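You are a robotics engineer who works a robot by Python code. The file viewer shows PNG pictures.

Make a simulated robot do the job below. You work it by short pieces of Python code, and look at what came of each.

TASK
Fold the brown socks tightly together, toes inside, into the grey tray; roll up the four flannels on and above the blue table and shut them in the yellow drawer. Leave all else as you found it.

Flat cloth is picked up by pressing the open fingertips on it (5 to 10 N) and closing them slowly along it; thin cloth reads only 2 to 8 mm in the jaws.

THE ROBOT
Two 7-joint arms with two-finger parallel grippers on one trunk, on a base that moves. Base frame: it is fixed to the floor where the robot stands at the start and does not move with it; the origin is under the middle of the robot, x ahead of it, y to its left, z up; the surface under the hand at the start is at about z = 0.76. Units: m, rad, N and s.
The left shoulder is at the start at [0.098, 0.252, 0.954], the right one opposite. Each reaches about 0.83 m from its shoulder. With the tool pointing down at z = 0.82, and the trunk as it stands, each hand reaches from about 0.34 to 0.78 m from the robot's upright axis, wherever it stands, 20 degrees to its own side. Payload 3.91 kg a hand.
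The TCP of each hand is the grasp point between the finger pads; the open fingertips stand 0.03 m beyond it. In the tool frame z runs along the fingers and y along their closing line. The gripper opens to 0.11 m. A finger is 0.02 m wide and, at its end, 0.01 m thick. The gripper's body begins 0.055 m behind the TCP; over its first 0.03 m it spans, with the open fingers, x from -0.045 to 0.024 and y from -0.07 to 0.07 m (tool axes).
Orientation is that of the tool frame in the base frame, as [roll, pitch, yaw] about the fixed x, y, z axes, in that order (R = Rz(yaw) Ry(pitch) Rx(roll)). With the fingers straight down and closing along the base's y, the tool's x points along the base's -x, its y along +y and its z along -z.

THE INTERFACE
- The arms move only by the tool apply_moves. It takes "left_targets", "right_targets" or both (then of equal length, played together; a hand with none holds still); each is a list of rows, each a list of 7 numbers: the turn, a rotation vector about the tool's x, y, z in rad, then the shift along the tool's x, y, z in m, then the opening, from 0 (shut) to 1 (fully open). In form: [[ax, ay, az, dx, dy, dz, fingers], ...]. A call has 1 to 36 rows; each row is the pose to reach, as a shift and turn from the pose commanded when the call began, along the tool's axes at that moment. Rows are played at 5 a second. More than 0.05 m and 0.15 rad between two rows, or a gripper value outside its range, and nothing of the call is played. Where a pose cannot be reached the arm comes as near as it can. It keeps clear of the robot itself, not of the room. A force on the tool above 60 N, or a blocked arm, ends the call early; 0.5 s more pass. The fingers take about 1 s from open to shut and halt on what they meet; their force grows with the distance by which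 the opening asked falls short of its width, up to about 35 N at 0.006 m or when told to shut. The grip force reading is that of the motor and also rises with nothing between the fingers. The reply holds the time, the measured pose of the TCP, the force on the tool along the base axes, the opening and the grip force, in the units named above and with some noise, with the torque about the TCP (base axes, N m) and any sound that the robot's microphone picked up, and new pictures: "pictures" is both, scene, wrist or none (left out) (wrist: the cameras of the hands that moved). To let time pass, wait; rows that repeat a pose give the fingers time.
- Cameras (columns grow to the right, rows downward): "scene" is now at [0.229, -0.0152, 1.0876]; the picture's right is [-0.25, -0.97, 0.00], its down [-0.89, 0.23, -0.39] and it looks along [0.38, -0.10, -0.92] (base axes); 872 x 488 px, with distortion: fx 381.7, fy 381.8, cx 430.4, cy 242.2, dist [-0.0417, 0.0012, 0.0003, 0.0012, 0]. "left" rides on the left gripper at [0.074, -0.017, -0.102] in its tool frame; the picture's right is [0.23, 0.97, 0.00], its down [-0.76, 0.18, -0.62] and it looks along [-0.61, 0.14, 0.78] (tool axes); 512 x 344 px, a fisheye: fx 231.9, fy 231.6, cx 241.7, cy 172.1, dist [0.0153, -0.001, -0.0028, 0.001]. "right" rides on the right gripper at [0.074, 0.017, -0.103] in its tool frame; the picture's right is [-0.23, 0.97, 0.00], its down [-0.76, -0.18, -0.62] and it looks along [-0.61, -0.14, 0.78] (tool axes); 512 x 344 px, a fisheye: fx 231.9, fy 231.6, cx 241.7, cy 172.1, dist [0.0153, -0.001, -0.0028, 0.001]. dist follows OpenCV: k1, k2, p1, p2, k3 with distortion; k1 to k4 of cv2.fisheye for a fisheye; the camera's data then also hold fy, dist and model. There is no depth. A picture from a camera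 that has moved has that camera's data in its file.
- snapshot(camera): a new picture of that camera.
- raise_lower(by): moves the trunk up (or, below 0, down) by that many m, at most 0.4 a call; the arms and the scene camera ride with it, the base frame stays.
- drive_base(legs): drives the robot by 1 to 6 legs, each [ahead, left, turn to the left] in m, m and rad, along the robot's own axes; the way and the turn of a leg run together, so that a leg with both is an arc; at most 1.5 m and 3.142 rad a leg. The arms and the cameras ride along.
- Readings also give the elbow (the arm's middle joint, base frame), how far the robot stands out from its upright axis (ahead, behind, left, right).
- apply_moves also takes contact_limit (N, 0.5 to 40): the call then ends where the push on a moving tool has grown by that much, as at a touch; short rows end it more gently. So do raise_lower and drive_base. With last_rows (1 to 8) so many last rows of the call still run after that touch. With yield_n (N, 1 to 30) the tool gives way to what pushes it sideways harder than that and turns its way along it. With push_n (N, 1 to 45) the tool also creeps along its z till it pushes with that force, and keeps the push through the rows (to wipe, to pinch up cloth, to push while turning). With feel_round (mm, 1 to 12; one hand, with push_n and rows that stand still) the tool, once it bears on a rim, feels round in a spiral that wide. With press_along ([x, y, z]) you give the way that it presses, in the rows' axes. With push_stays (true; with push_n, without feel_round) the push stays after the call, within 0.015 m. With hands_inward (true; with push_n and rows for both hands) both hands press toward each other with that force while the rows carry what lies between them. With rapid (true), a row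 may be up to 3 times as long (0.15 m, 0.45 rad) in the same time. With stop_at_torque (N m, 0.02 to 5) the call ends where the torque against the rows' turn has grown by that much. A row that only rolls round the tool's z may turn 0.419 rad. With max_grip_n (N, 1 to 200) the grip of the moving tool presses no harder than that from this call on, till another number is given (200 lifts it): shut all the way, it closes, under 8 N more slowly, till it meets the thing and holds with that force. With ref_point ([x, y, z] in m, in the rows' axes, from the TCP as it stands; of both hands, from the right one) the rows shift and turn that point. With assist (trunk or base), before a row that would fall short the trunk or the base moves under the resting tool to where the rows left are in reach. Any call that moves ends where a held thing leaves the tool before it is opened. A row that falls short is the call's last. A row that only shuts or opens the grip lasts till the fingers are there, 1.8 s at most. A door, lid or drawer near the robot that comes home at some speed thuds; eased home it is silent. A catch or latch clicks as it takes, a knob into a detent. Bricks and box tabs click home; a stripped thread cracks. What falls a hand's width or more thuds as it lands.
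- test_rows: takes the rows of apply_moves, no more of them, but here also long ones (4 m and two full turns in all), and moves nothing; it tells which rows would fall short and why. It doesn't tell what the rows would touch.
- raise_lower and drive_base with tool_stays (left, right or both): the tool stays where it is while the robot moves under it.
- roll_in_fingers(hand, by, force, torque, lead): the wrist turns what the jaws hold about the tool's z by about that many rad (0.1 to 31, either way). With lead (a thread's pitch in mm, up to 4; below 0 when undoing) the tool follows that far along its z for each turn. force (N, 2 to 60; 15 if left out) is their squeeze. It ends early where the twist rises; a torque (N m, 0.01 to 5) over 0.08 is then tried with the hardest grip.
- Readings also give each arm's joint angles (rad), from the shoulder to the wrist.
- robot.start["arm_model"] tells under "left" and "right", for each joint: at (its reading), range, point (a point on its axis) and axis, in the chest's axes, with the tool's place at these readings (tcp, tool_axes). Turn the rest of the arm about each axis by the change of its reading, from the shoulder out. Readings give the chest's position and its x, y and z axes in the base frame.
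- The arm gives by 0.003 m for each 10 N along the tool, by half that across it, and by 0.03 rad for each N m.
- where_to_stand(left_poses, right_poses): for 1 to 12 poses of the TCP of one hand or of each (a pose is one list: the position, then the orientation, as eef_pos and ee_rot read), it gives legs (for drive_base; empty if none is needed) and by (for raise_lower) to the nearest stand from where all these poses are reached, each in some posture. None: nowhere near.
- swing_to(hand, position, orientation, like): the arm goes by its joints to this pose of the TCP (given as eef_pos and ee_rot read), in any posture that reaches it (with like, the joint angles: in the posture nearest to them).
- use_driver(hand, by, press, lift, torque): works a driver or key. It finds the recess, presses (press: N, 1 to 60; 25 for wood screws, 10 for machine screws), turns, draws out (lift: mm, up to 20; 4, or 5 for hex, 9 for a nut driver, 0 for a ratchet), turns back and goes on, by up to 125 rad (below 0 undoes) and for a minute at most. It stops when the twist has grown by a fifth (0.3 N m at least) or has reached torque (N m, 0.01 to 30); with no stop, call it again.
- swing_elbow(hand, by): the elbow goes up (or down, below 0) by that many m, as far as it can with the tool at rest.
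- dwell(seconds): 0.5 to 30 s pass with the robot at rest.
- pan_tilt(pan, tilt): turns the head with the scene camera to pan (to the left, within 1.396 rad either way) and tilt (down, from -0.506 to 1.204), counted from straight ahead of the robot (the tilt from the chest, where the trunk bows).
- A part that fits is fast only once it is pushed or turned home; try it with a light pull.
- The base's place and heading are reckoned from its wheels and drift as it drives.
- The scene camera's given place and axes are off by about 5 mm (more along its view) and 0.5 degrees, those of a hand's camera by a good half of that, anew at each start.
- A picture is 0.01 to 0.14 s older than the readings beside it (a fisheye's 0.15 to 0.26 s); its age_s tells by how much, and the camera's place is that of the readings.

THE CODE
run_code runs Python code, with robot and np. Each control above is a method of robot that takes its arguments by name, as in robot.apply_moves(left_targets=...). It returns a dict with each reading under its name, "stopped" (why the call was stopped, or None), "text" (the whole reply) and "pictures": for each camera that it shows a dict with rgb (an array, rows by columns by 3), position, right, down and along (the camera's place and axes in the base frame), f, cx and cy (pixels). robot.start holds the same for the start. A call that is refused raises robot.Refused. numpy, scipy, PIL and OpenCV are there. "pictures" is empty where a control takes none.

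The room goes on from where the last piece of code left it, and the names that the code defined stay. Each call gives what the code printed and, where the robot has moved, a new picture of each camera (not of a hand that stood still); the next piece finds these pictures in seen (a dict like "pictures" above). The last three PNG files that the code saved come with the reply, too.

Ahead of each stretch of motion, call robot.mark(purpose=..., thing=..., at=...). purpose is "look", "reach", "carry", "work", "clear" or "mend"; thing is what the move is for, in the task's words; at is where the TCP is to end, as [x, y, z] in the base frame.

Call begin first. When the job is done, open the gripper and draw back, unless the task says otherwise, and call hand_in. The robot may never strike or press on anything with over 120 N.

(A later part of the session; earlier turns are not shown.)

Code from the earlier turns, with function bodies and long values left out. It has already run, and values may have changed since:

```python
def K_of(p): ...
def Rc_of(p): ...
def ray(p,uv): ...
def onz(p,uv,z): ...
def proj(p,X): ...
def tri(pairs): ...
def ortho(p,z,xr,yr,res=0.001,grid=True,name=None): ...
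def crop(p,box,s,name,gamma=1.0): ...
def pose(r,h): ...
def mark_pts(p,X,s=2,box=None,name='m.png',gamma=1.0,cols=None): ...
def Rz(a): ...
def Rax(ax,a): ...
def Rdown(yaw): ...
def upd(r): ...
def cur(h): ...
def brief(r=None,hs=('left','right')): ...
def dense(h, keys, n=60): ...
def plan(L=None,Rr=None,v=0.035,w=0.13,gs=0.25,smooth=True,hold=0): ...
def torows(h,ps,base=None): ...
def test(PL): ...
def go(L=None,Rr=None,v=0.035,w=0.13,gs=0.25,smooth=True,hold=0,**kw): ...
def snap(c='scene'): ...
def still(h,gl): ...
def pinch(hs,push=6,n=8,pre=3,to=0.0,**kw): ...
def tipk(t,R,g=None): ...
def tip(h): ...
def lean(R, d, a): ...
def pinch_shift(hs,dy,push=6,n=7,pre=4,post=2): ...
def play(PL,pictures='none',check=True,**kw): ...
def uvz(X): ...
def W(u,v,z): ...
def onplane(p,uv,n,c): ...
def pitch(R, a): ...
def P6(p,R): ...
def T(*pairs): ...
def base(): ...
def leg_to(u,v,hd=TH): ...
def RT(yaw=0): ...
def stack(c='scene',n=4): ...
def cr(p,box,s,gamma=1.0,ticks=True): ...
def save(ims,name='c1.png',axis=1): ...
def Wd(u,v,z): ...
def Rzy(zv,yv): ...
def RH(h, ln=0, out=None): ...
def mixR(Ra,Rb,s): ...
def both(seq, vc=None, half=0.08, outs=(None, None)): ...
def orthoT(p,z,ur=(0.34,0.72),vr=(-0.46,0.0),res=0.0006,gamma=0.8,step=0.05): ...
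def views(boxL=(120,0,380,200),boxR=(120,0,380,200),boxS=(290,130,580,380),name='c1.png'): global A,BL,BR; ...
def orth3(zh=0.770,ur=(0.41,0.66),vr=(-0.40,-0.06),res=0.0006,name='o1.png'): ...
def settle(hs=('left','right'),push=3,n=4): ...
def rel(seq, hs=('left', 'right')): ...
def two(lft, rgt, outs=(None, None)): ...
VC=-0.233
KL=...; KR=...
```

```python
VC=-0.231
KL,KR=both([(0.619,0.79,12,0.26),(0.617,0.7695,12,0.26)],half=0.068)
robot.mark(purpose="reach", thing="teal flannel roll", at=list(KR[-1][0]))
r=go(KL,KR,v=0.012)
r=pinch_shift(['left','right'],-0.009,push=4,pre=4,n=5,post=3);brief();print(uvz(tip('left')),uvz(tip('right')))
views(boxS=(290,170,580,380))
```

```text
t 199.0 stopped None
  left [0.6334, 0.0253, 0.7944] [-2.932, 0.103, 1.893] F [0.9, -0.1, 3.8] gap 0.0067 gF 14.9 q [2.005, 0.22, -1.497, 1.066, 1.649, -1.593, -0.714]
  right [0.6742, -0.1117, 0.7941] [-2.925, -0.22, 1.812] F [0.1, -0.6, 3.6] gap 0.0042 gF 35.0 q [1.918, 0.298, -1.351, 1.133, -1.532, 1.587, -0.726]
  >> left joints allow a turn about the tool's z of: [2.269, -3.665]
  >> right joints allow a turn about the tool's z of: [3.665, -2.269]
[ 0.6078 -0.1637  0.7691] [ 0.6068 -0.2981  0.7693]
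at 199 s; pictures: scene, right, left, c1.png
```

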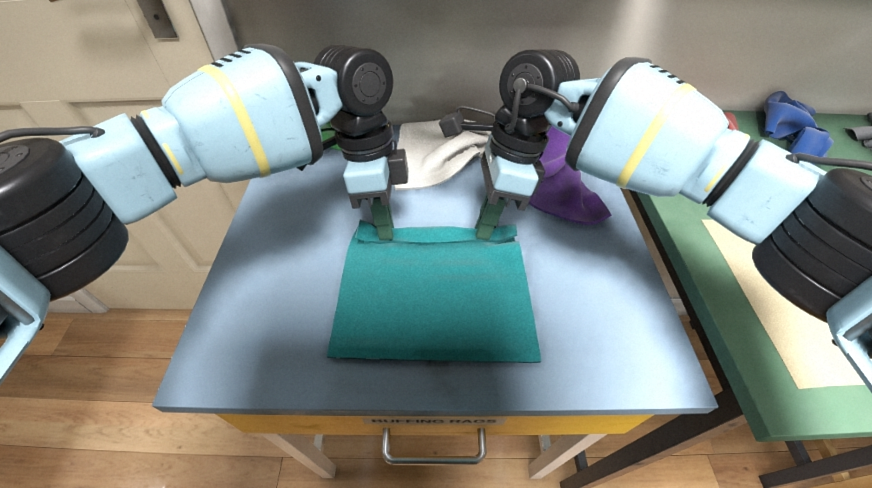

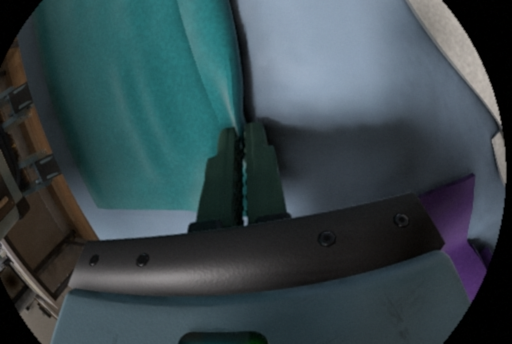

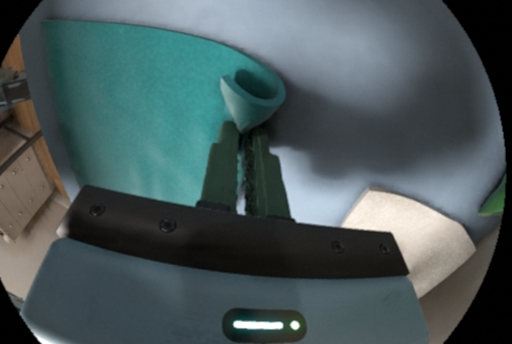

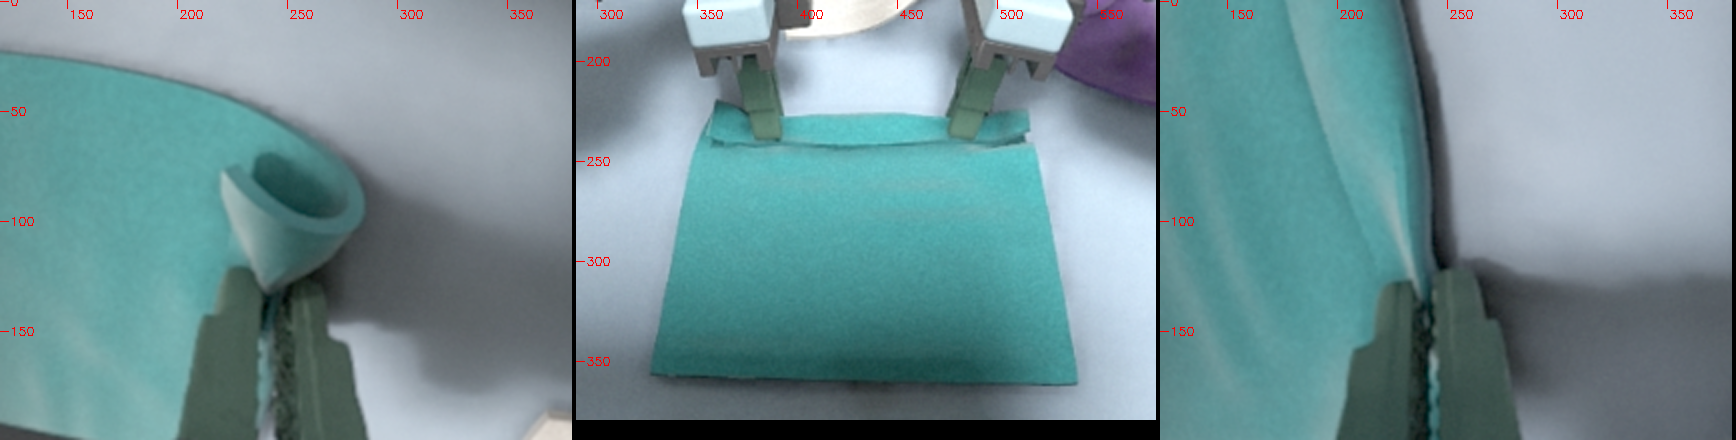

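```python
KL,KR=both([(0.607,0.780,4,0),(0.598,0.792,-15,0),(0.582,0.791,-34,0),(0.568,0.782,-46,0)],half=0.0675)
robot.mark(purpose="work", thing="teal flannel roll", at=list(KR[-1][0]))
r=go(KL,KR,v=0.012,w=0.1);brief()
views(boxS=(290,170,580,380))
```

```text
t 201.9 stopped None
  left [0.5715, 0.0074, 0.798] [2.335, 0.072, 1.787] F [0.4, -0.3, -0.2] gap 0.0062 gF 12.9 q [1.965, 0.517, -1.745, 2.091, 0.475, -1.389, 0.131]
  right [0.615, -0.1303, 0.7977] [2.33, -0.159, 2.033] F [-1.3, 0.5, -0.5] gap 0.0042 gF 35.0 q [1.768, 0.634, -1.532, 2.126, -2.717, 1.281, -0.063]
  >> left joints allow a turn about the tool's z of: [3.84, -4.363]
  >> right joints allow a turn about the tool's z of: [3.491, -3.84]
at 202 s; pictures: scene, right, left, c1.png
```

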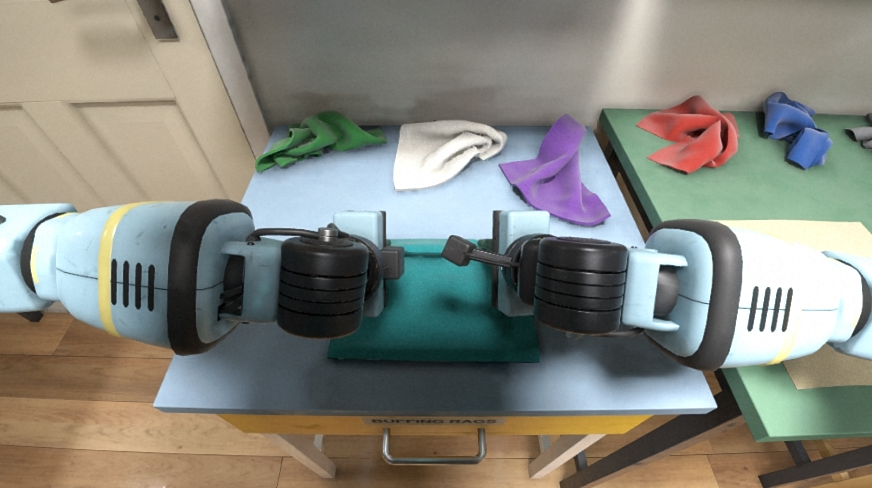

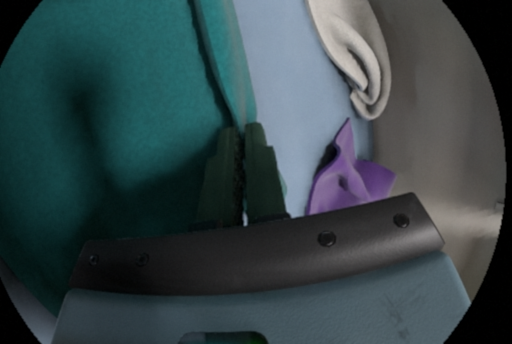

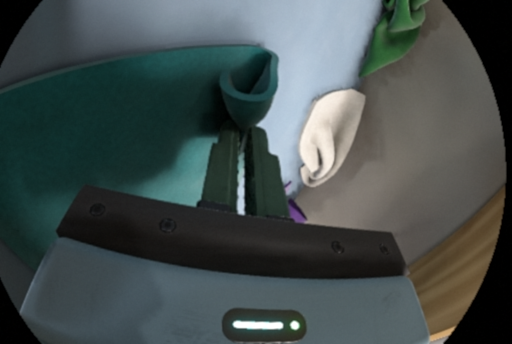

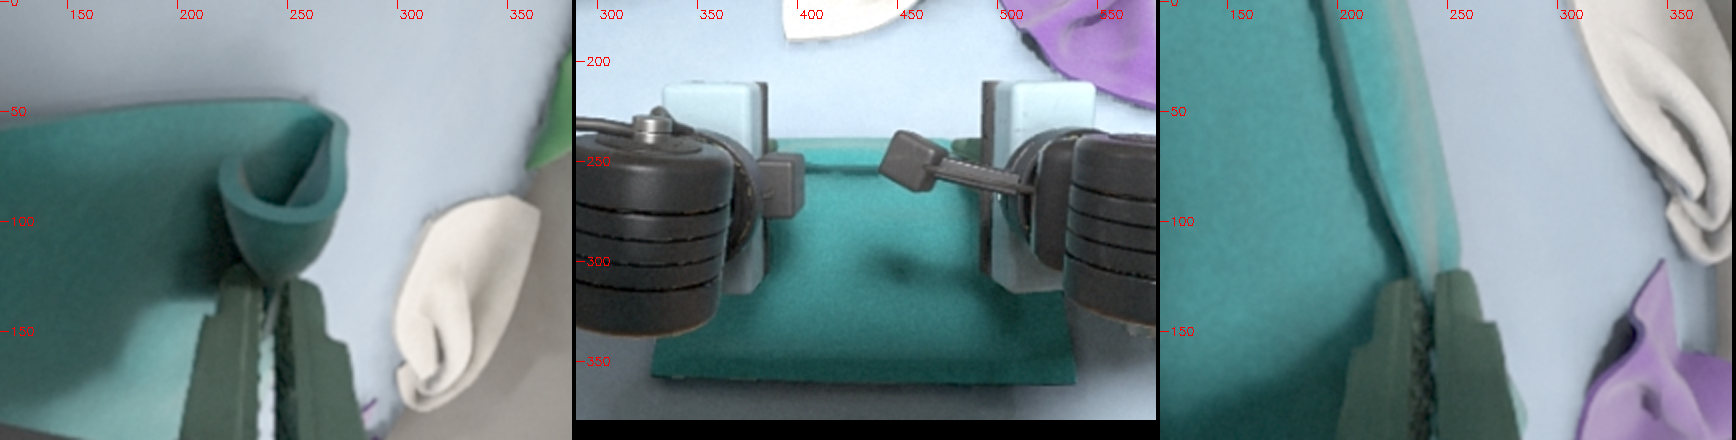

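```python
def release_swing(u,z=0.779,unext=None,ln=22,g=0.32,half=0.0675,gopen=0.15):
    KL,KR=both([(u,z,-46,0),(u-0.001,z+0.005,-46,gopen),(u-0.02,z+0.02,-45,gopen+0.04),(u-0.012,z+0.048,-22,g),(unext,0.81,ln,g)],half=half)
    robot.mark(purpose="clear", thing=CUR+" roll", at=list(KR[-1][0]))
    return go(KL,KR,v=0.016,w=0.13,gs=0.07)
CUR='teal flannel'
r=release_swing(0.562,unext=0.592,ln=20);brief()
views(boxS=(290,170,580,380));orth3(0.772,(0.40,0.64))
```

```text
t 205.1 stopped None
  left [0.6216, 0.0214, 0.834] [-2.782, 0.098, 1.902] F [-0.2, -0.3, -0.2] gap 0.035 gF 0.1 q [2.035, 0.178, -1.442, 0.972, 1.745, -1.766, -0.731]
  right [0.6631, -0.1155, 0.8337] [-2.782, -0.215, 1.794] F [0.1, -0.1, -0.4] gap 0.0353 gF 0.0 q [1.963, 0.265, -1.316, 1.061, -1.419, 1.738, -0.721]
  >> left joints allow a turn about the tool's z of: [2.269, -3.84]
  >> right joints allow a turn about the tool's z of: [3.665, -2.269]
at 205 s; pictures: scene, right, left, c1.png, o1.png
```

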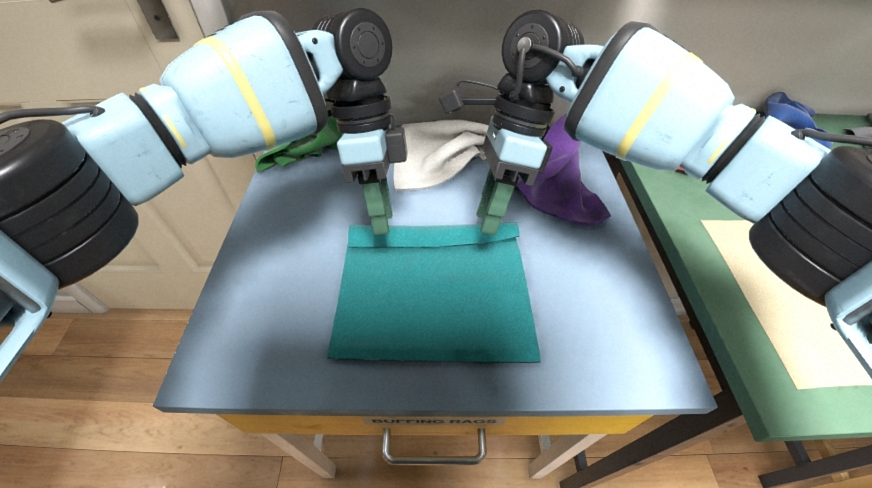

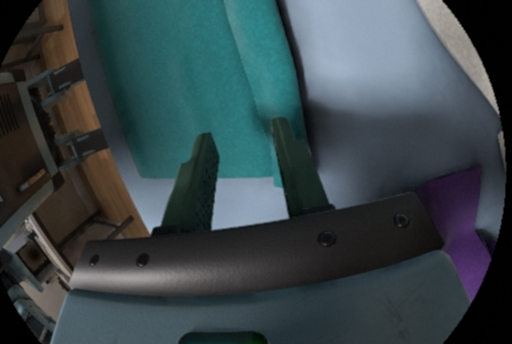

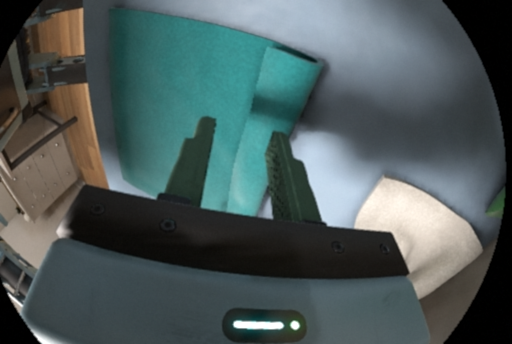

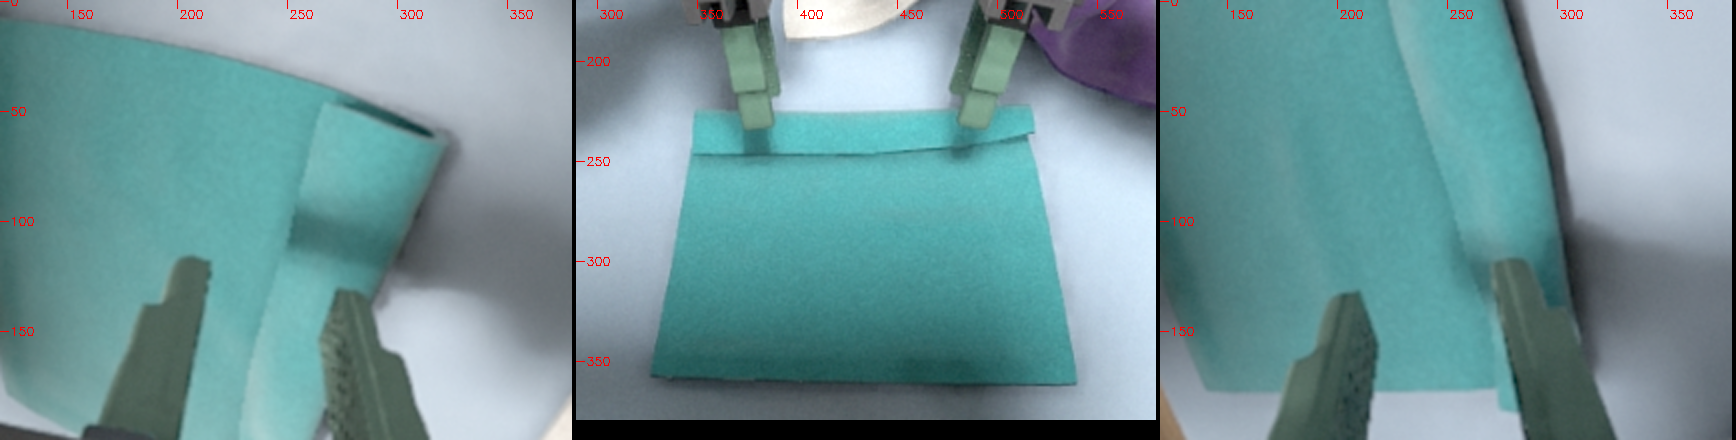

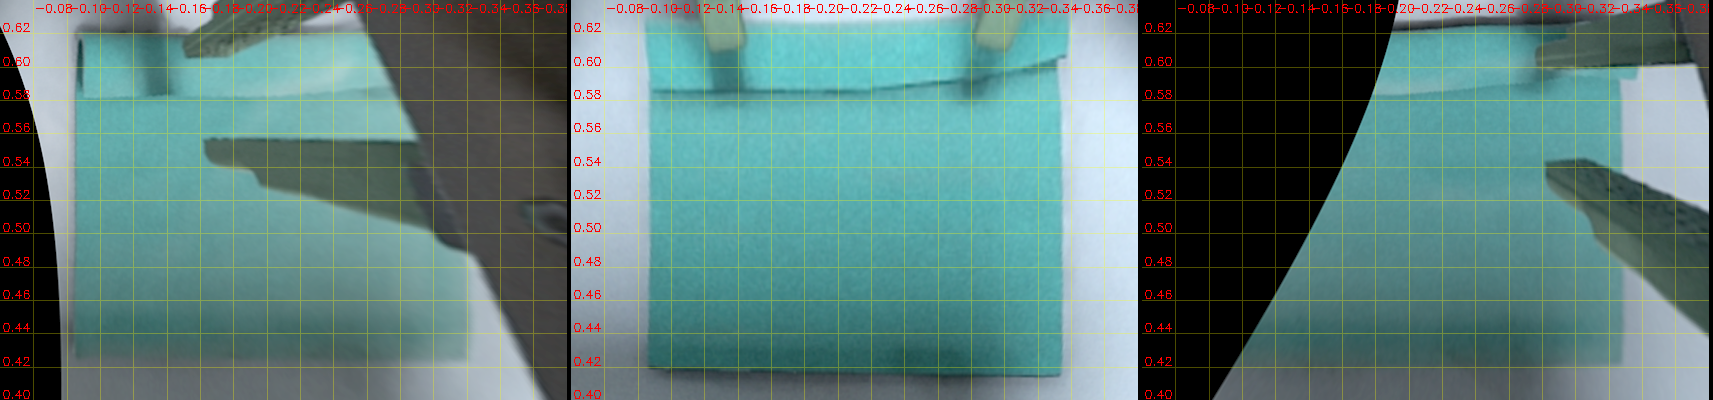

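```python
KL,KR=two([(0.618,-0.163,0.79,12,0.24),(0.616,-0.163,0.769,12,0.24)],[(0.623,-0.299,0.79,12,0.24),(0.621,-0.299,0.769,12,0.24)])
robot.mark(purpose="mend", thing="teal flannel roll", at=list(KR[-1][0]))
r=go(KL,KR,v=0.012)
r=pinch_shift(['left','right'],-0.009,push=4,pre=3,n=5,post=3);brief();print(uvz(tip('left')),uvz(tip('right')))
KL,KR=both([(0.607,0.781,3,0),(0.594,0.797,-15,0),(0.568,0.797,-33,0),(0.543,0.778,-46,0)],half=0.0685)
robot.mark(purpose="work", thing="teal flannel roll", at=list(KR[-1][0]))
r=go(KL,KR,v=0.012,w=0.1);brief()
views(boxS=(290,170,580,380))
```

```text
t 208.9 stopped None
  left [0.6324, 0.0258, 0.7945] [-2.939, 0.101, 1.895] F [0.6, -0.4, 4.3] gap 0.0042 gF 34.6 q [2.005, 0.225, -1.503, 1.079, 1.648, -1.588, -0.705]
  right [0.6793, -0.1108, 0.7956] [-2.934, -0.22, 1.815] F [0.9, 0.9, 4.8] gap 0.0039 gF 35.0 q [1.922, 0.288, -1.347, 1.11, -1.538, 1.585, -0.744]
  >> left joints allow a turn about the tool's z of: [2.269, -3.665]
  >> right joints allow a turn about the tool's z of: [3.665, -2.269]
[ 0.6072 -0.1629  0.7692] [ 0.6122 -0.2987  0.7708]
t 211.8 stopped None
  left [0.548, 0.0004, 0.7941] [2.337, 0.073, 1.791] F [0.6, -0.1, -0.1] gap 0.0039 gF 34.9 q [1.967, 0.517, -1.775, 2.166, 0.454, -1.447, 0.188]
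  right [0.5909, -0.139, 0.7933] [2.33, -0.162, 2.032] F [-1.7, 0.5, 0.5] gap 0.0036 gF 34.7 q [1.751, 0.648, -1.555, 2.206, -2.759, 1.335, -0.014]
  >> left joints allow a turn about the tool's z of: [4.014, -4.189]
  >> right joints allow a turn about the tool's z of: [3.316, -4.014]
at 212 s; pictures: scene, right, left, c1.png
```

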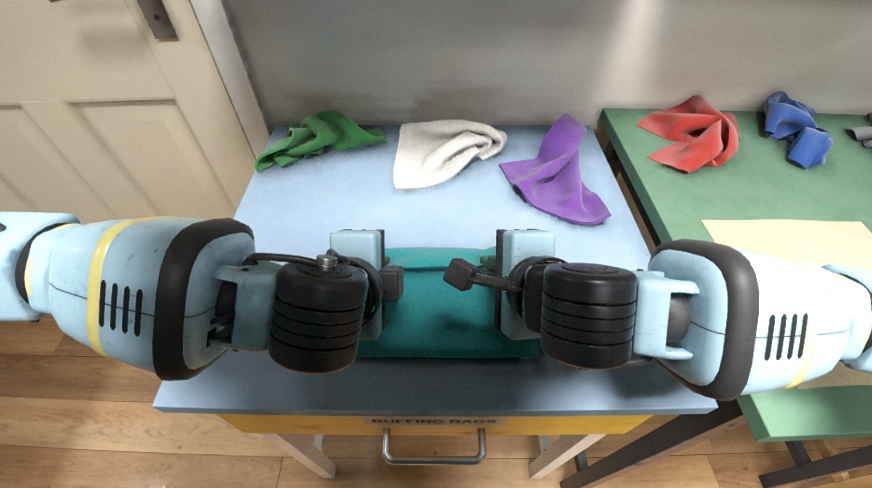

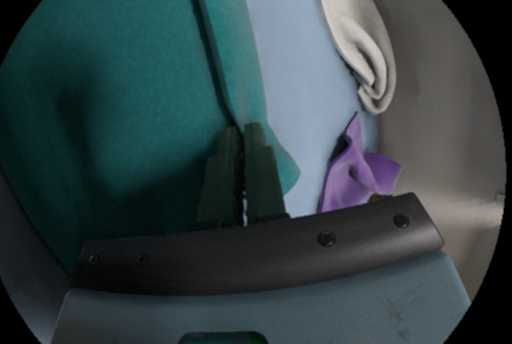

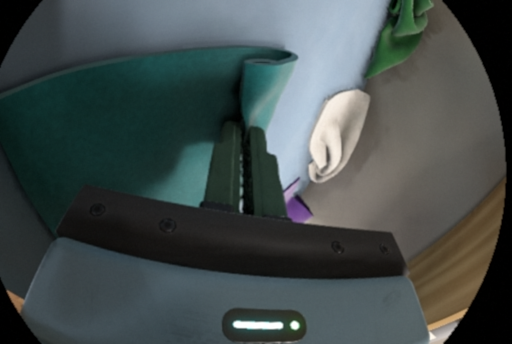

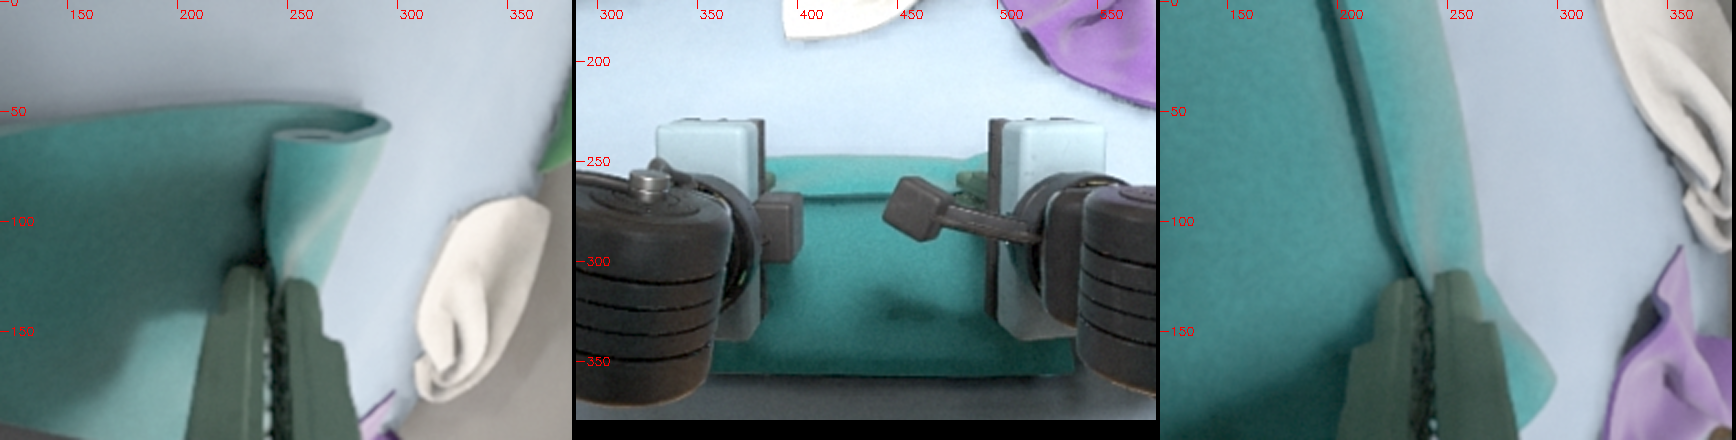

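```python
def release_swing(u,z=0.776,unext=None,ln=15,g=0.3,half=0.0675,gopen=0.11):
    KL,KR=both([(u,z,-46,0),(u-0.001,z+0.003,-46,gopen),(u-0.022,z+0.006,-46,gopen),(u-0.028,z+0.035,-34,0.2),(u+0.005,z+0.05,-8,g),(unext,0.815,ln,g)],half=half)
    robot.mark(purpose="clear", thing=CUR+" roll", at=list(KR[-1][0]))
    return go(KL,KR,v=0.014,w=0.13,gs=0.05)
r=release_swing(0.540,unext=0.585,ln=14,half=0.0685);brief()
views(boxS=(290,170,580,380));orth3(0.772,(0.40,0.64))
```

```text
t 215.3 stopped None
  left [0.6126, 0.0203, 0.84] [-2.895, 0.103, 1.892] F [-0.2, -0.1, 0.0] gap 0.0339 gF 0.1 q [2.051, 0.267, -1.452, 1.183, 1.705, -1.682, -0.63]
  right [0.6545, -0.1189, 0.8396] [-2.894, -0.218, 1.814] F [-0.2, 0.5, -0.2] gap 0.0336 gF 0.1 q [1.955, 0.34, -1.302, 1.253, -1.484, 1.674, -0.634]
  >> left joints allow a turn about the tool's z of: [2.269, -3.665]
  >> right joints allow a turn about the tool's z of: [3.665, -2.269]
at 215 s; pictures: scene, right, left, c1.png, o1.png
```

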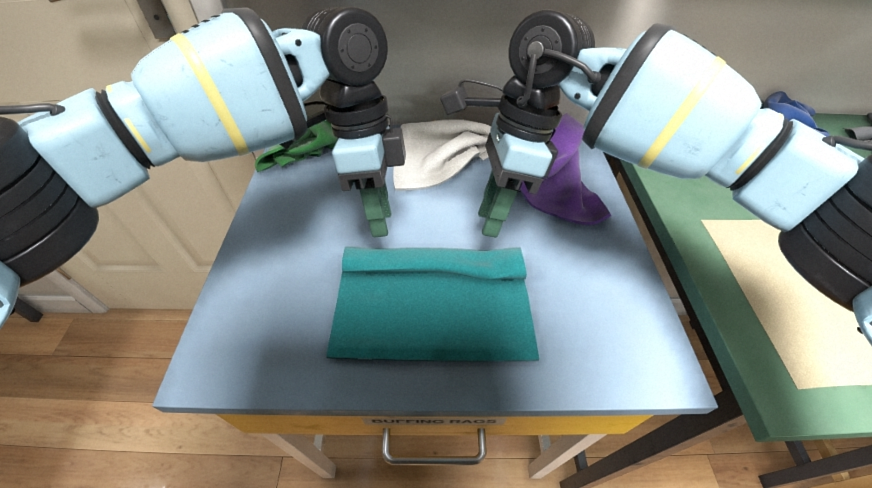

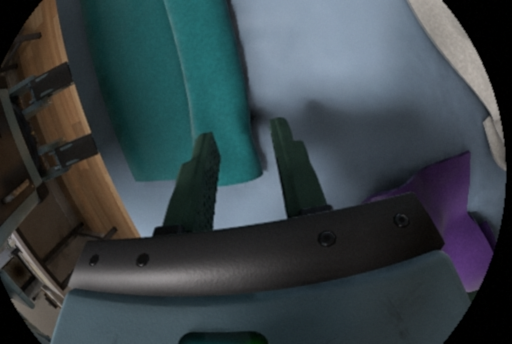

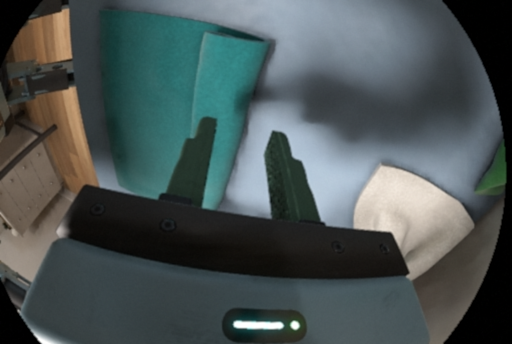

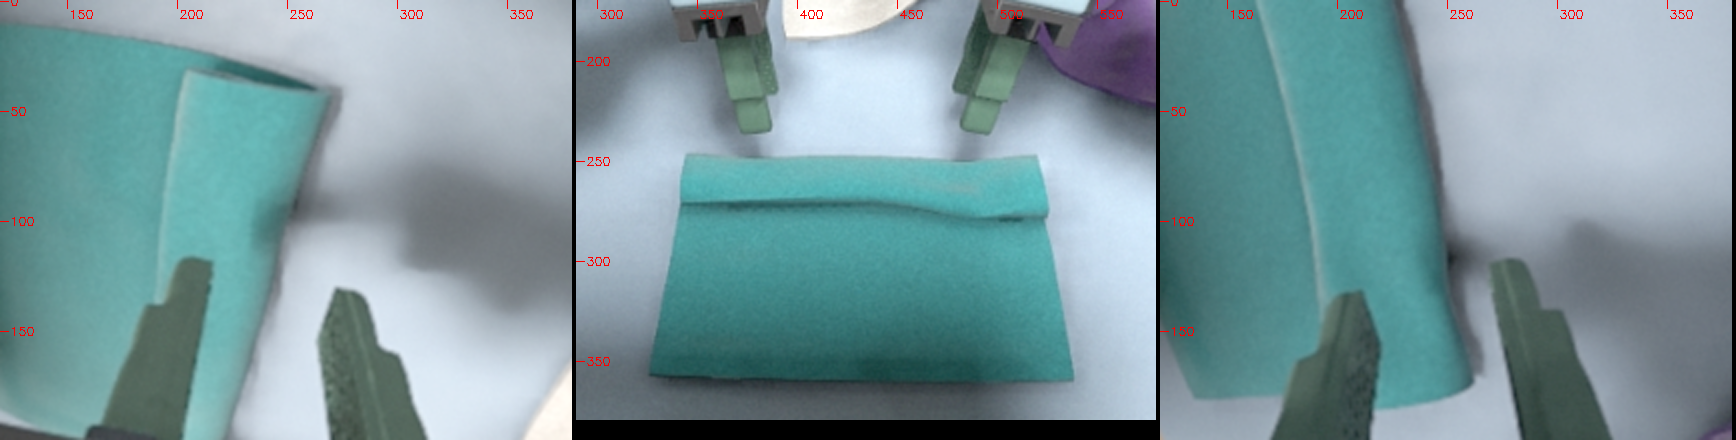

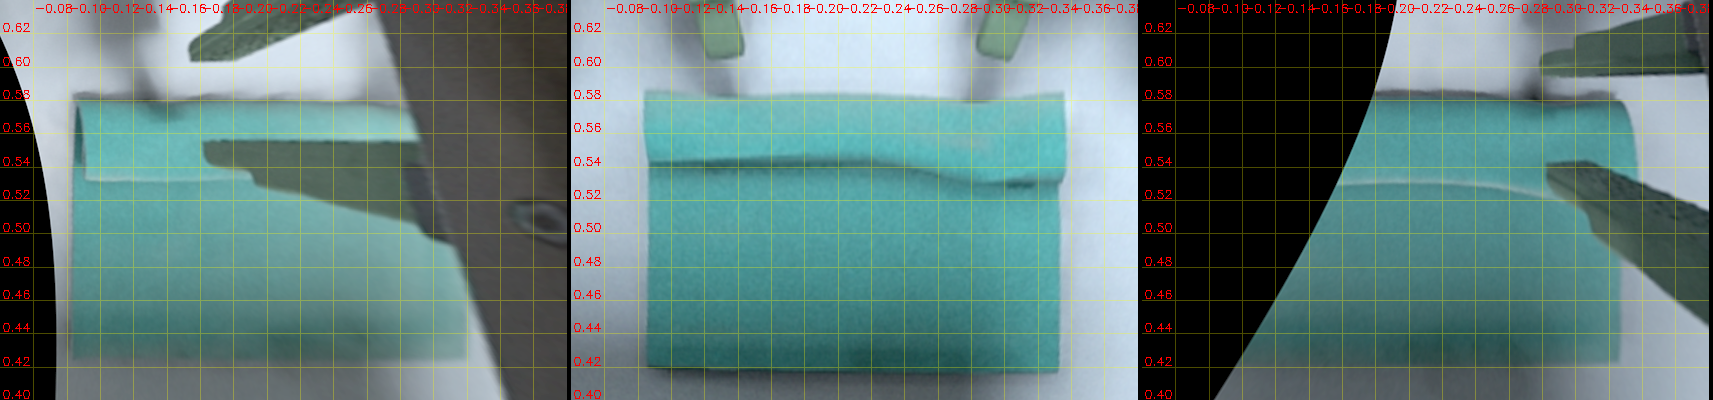

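```python
def grab_back(uL,uR,half=0.0685,gap=0.03,ln=12,out=0.004,z=0.770,push=4):
    # uL,uR: the roll's back under each hand; the far finger lands 'out' behind it
    g=gap/0.11;c=lambda u:u+out-gap/2*np.cos(np.radians(ln))
    KL,KR=two([(c(uL)+0.002,VC+half,z+0.022,ln,g),(c(uL),VC+half,z,ln,g)],[(c(uR)+0.002,VC-half,z+0.022,ln,g),(c(uR),VC-half,z,ln,g)])
    robot.mark(purpose="reach", thing=CUR+" roll", at=list(KR[-1][0]))
    go(KL,KR,v=0.013)
    r=pinch_shift(['left','right'],-(gap/2-0.005),push=push,pre=3,n=5,post=3)
    print('tips',uvz(tip('left')),uvz(tip('right')),'gaps',r['left_finger_gap'],r['right_finger_gap'],r['left_gripper_force'],r['right_gripper_force'])
    return r
def flip(w,hinge=None,half=0.0685,zend=0.781,extra=0.0):
    u0=(uvz(tip('left'))[0]+uvz(tip('right'))[0])/2
    seq=[]
    if hinge is None: hinge=u0-w;seq.append((u0-0.002,0.783,3,0))
    else:
        ub=hinge+np.sqrt(w*w-0.016**2);seq+=[(u0+0.3*(ub-u0),0.778,9,0),(ub,0.786,2,0)]
    seq+=[(hinge+w*0.55,0.769+w*0.82,-12,0),(hinge-w*0.1,0.770+w*0.95,-26,0),(hinge-w*0.7-extra*.6,0.772+w*0.68,-39,0),(hinge-w-extra,zend,-46,0)]
    KL,KR=both(seq,half=half)
    robot.mark(purpose="work", thing=CUR+" roll", at=list(KR[-1][0]))
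    go(KL,KR,v=0.016,w=0.1);return seq[-1][0]
grab_back(0.582,0.581)
ue=flip(0.040,hinge=0.585,extra=0.002);brief()
views(boxS=(290,170,580,380))
```

```text
tips [ 0.5608 -0.1628  0.7722] [ 0.5597 -0.2988  0.7696] gaps 0.0045 0.0042 34.4 35.5
t 222.4 stopped None
  left [0.5486, 0.0008, 0.7979] [2.342, 0.066, 1.794] F [0.2, 0.0, 0.3] gap 0.0042 gF 34.8 q [1.974, 0.513, -1.766, 2.164, 0.469, -1.457, 0.182]
  right [0.5908, -0.1384, 0.797] [2.325, -0.159, 2.033] F [-1.7, 0.5, -0.2] gap 0.0039 gF 35.2 q [1.738, 0.646, -1.534, 2.211, -2.761, 1.347, -0.03]
  >> left joints allow a turn about the tool's z of: [4.014, -4.189]
  >> right joints allow a turn about the tool's z of: [3.316, -4.014]
at 222 s; pictures: scene, right, left, c1.png
```

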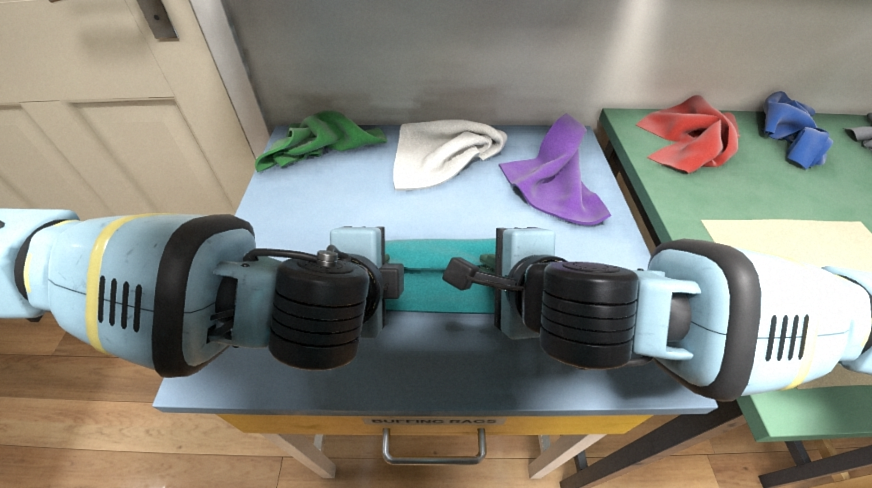

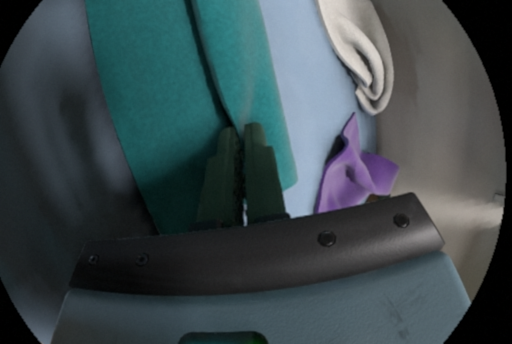

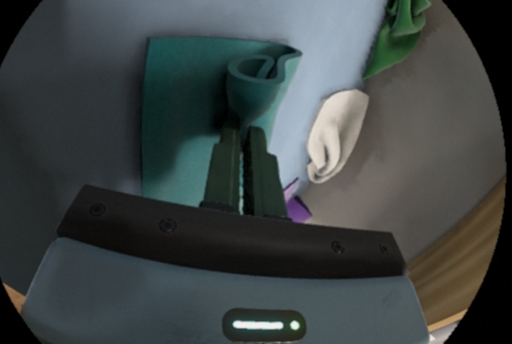

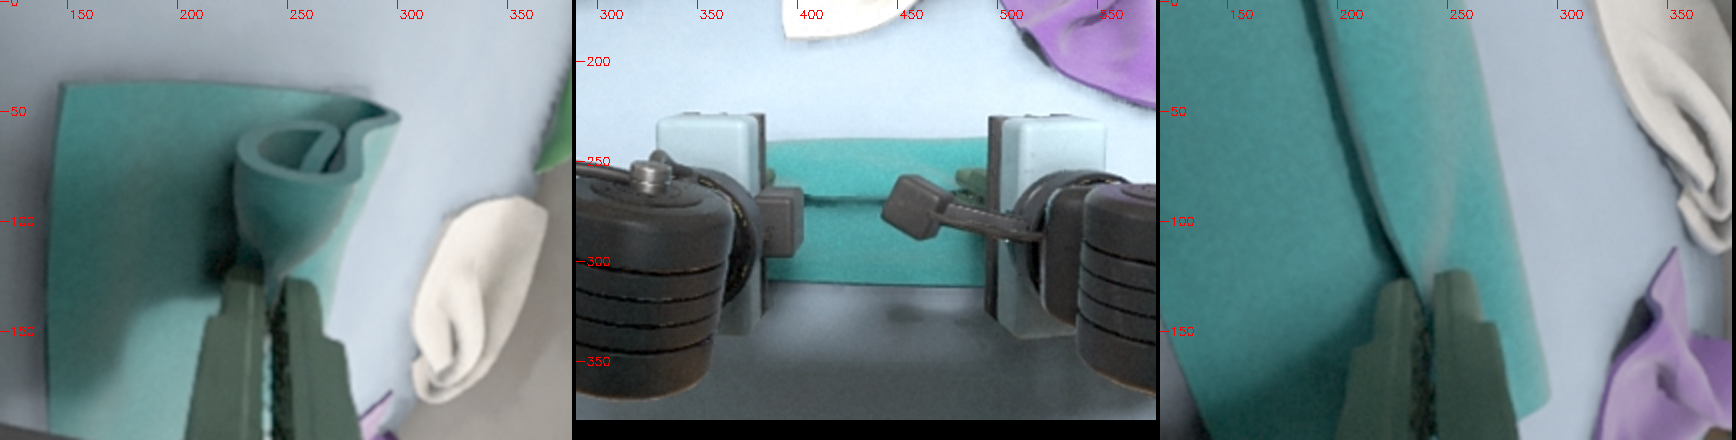

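```python
r=release_swing(0.550,z=0.779,unext=0.60,ln=12,half=0.0685);brief()
views(boxS=(290,170,580,380));orth3(0.774,(0.44,0.64))
```

```text
t 226.1 stopped None
  left [0.6252, 0.0241, 0.8403] [-2.934, 0.11, 1.892] F [-0.1, 0.2, 0.1] gap 0.0319 gF 0.0 q [2.072, 0.257, -1.475, 1.15, 1.698, -1.648, -0.656]
  right [0.6673, -0.1151, 0.84] [-2.931, -0.225, 1.825] F [-0.2, 0.1, -0.1] gap 0.0322 gF 0.1 q [1.958, 0.325, -1.29, 1.213, -1.517, 1.663, -0.672]
  >> left joints allow a turn about the tool's z of: [2.269, -3.665]
  >> right joints allow a turn about the tool's z of: [3.665, -2.269]
at 226 s; pictures: scene, right, left, c1.png, o1.png
```

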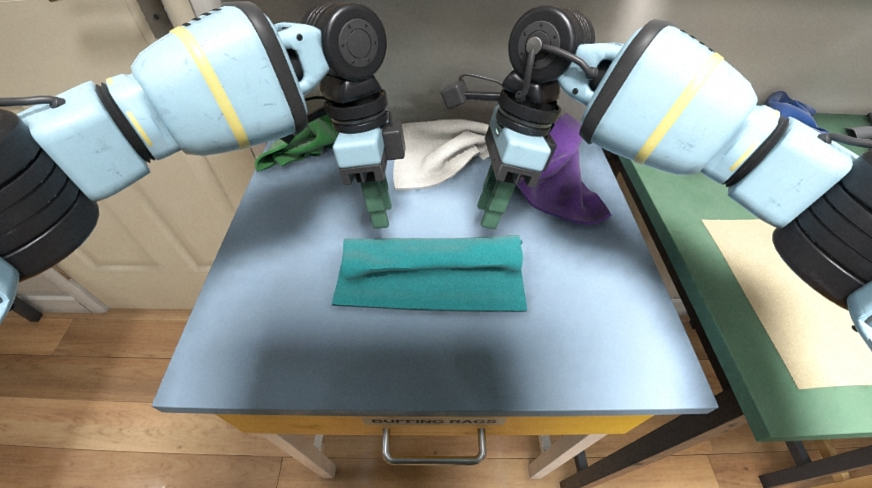

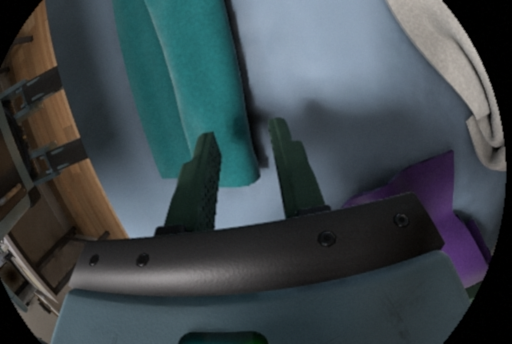

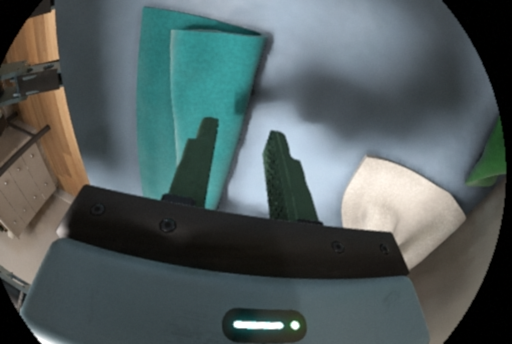

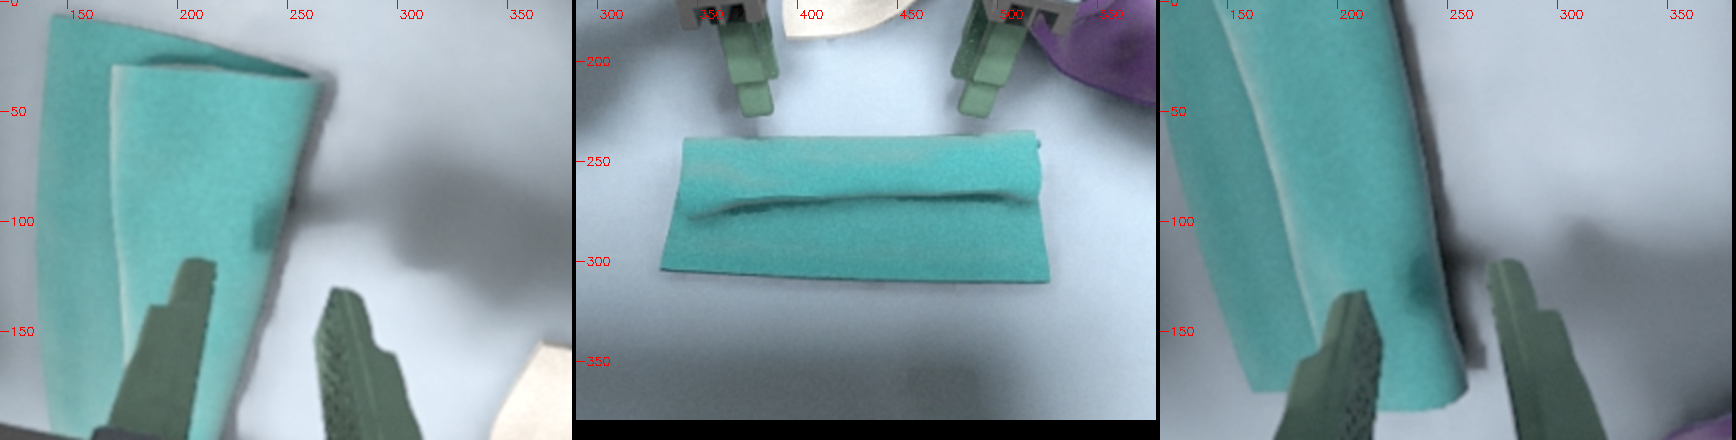

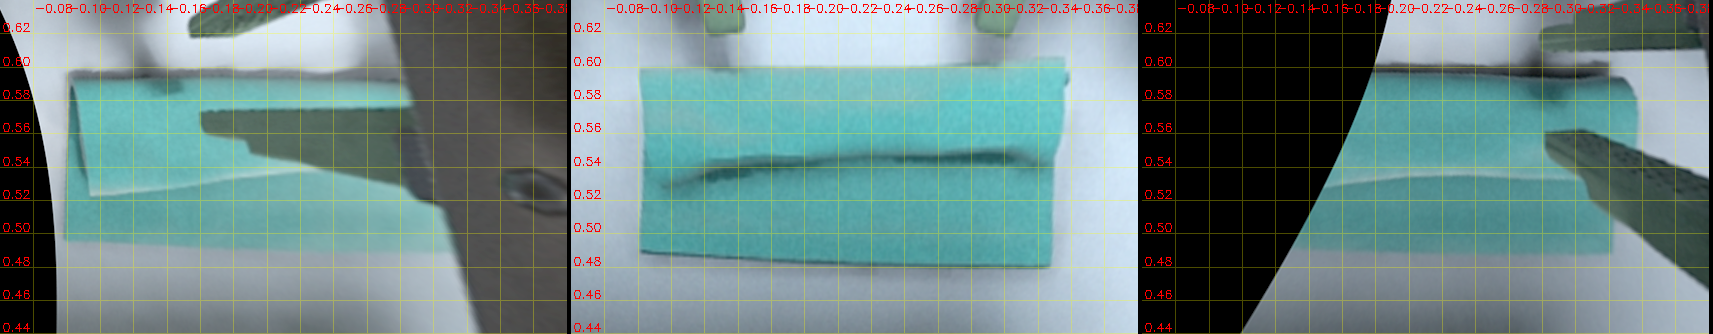

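```python
g=0.033/0.11
KL,KR=two([(0.545,VC+0.0685,0.802,-15,g),(0.541,VC+0.0685,0.775,-15,g)],[(0.549,VC-0.0685,0.802,-15,g),(0.545,VC-0.0685,0.7755,-15,g)])
robot.mark(purpose="reach", thing="teal flannel roll", at=list(KR[-1][0]))
go(KL,KR,v=0.014,w=0.1)
KL,KR=rel([(-0.008,-0.002,0,0)]);r=go(KL,KR,gs=0.06,hold=3);brief()
robot.mark(purpose="work", thing="teal flannel roll", at=list(W(0.57,VC-0.0685,0.81)))
KL,KR=both([(0.542,0.786,-24,0),(0.566,0.786,-36,0)],half=0.0685);r=go(KL,KR,v=0.01,w=0.08)
views(boxS=(290,170,580,380))
```

```text
t 230.8 stopped None
  left [0.5504, 0.0016, 0.7993] [2.875, 0.094, 1.843] F [1.1, 0.3, 3.6] gap 0.0048 gF 35.2 q [2.025, 0.497, -1.606, 1.913, 1.182, -1.382, -0.133]
  right [0.5978, -0.137, 0.7982] [2.875, -0.216, 1.92] F [0.0, 0.9, 1.7] gap 0.0034 gF 34.8 q [1.85, 0.585, -1.408, 1.937, -2.005, 1.37, -0.26]
  >> left joints allow a turn about the tool's z of: [2.967, -3.665]
  >> right joints allow a turn about the tool's z of: [3.84, -2.793]
at 232 s; pictures: scene, right, left, c1.png
```

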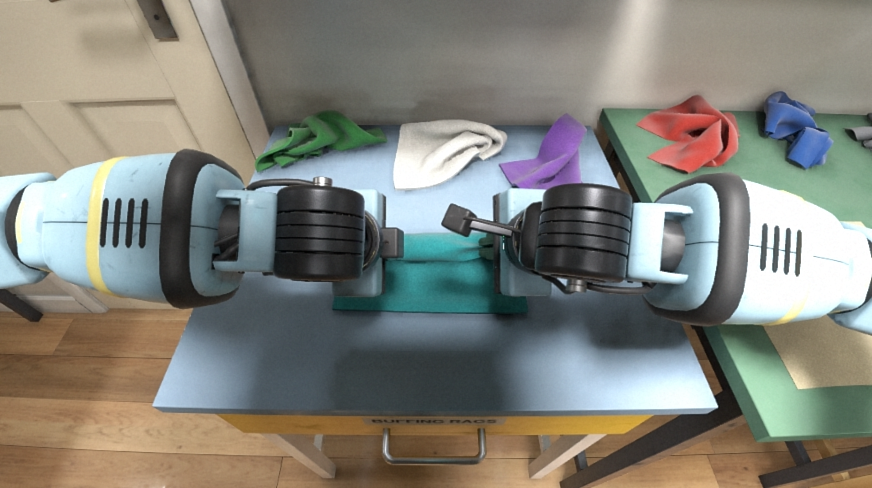

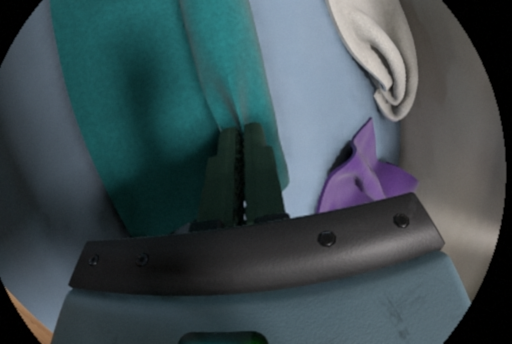

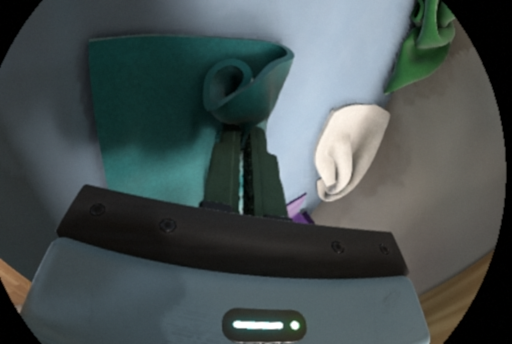

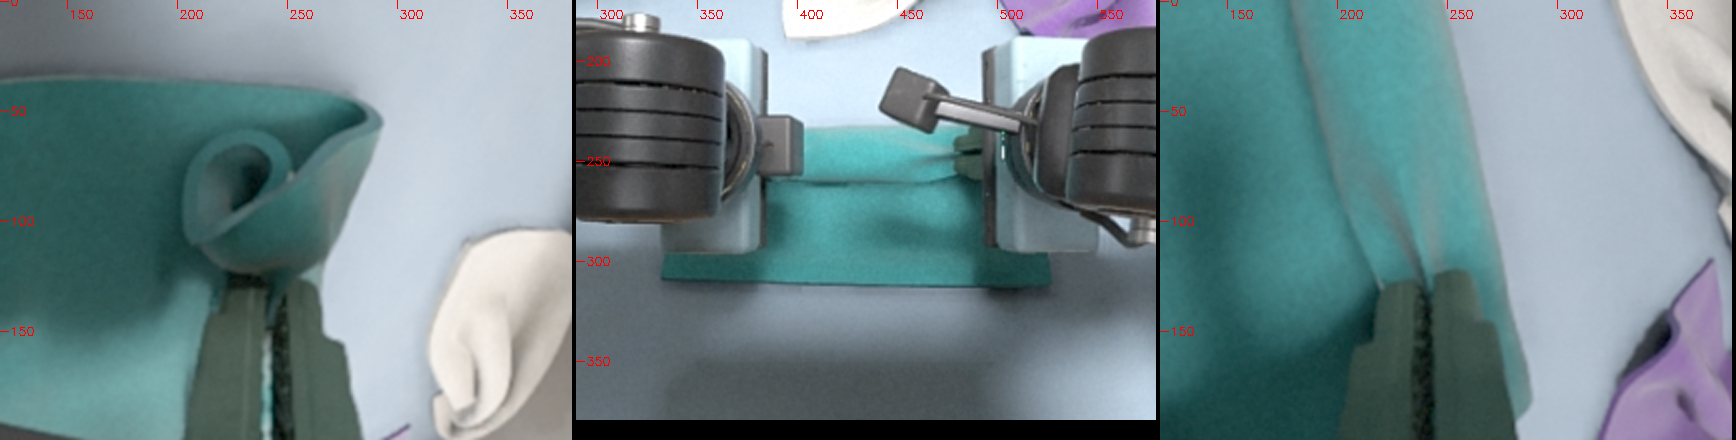

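```python
KL,KR=both([(0.592,0.785,-36,0)],half=0.0685);r=go(KL,KR,v=0.01,w=0.08)
views(boxS=(290,170,580,380))
```

```text
at 234 s; pictures: scene, right, left, c1.png
```

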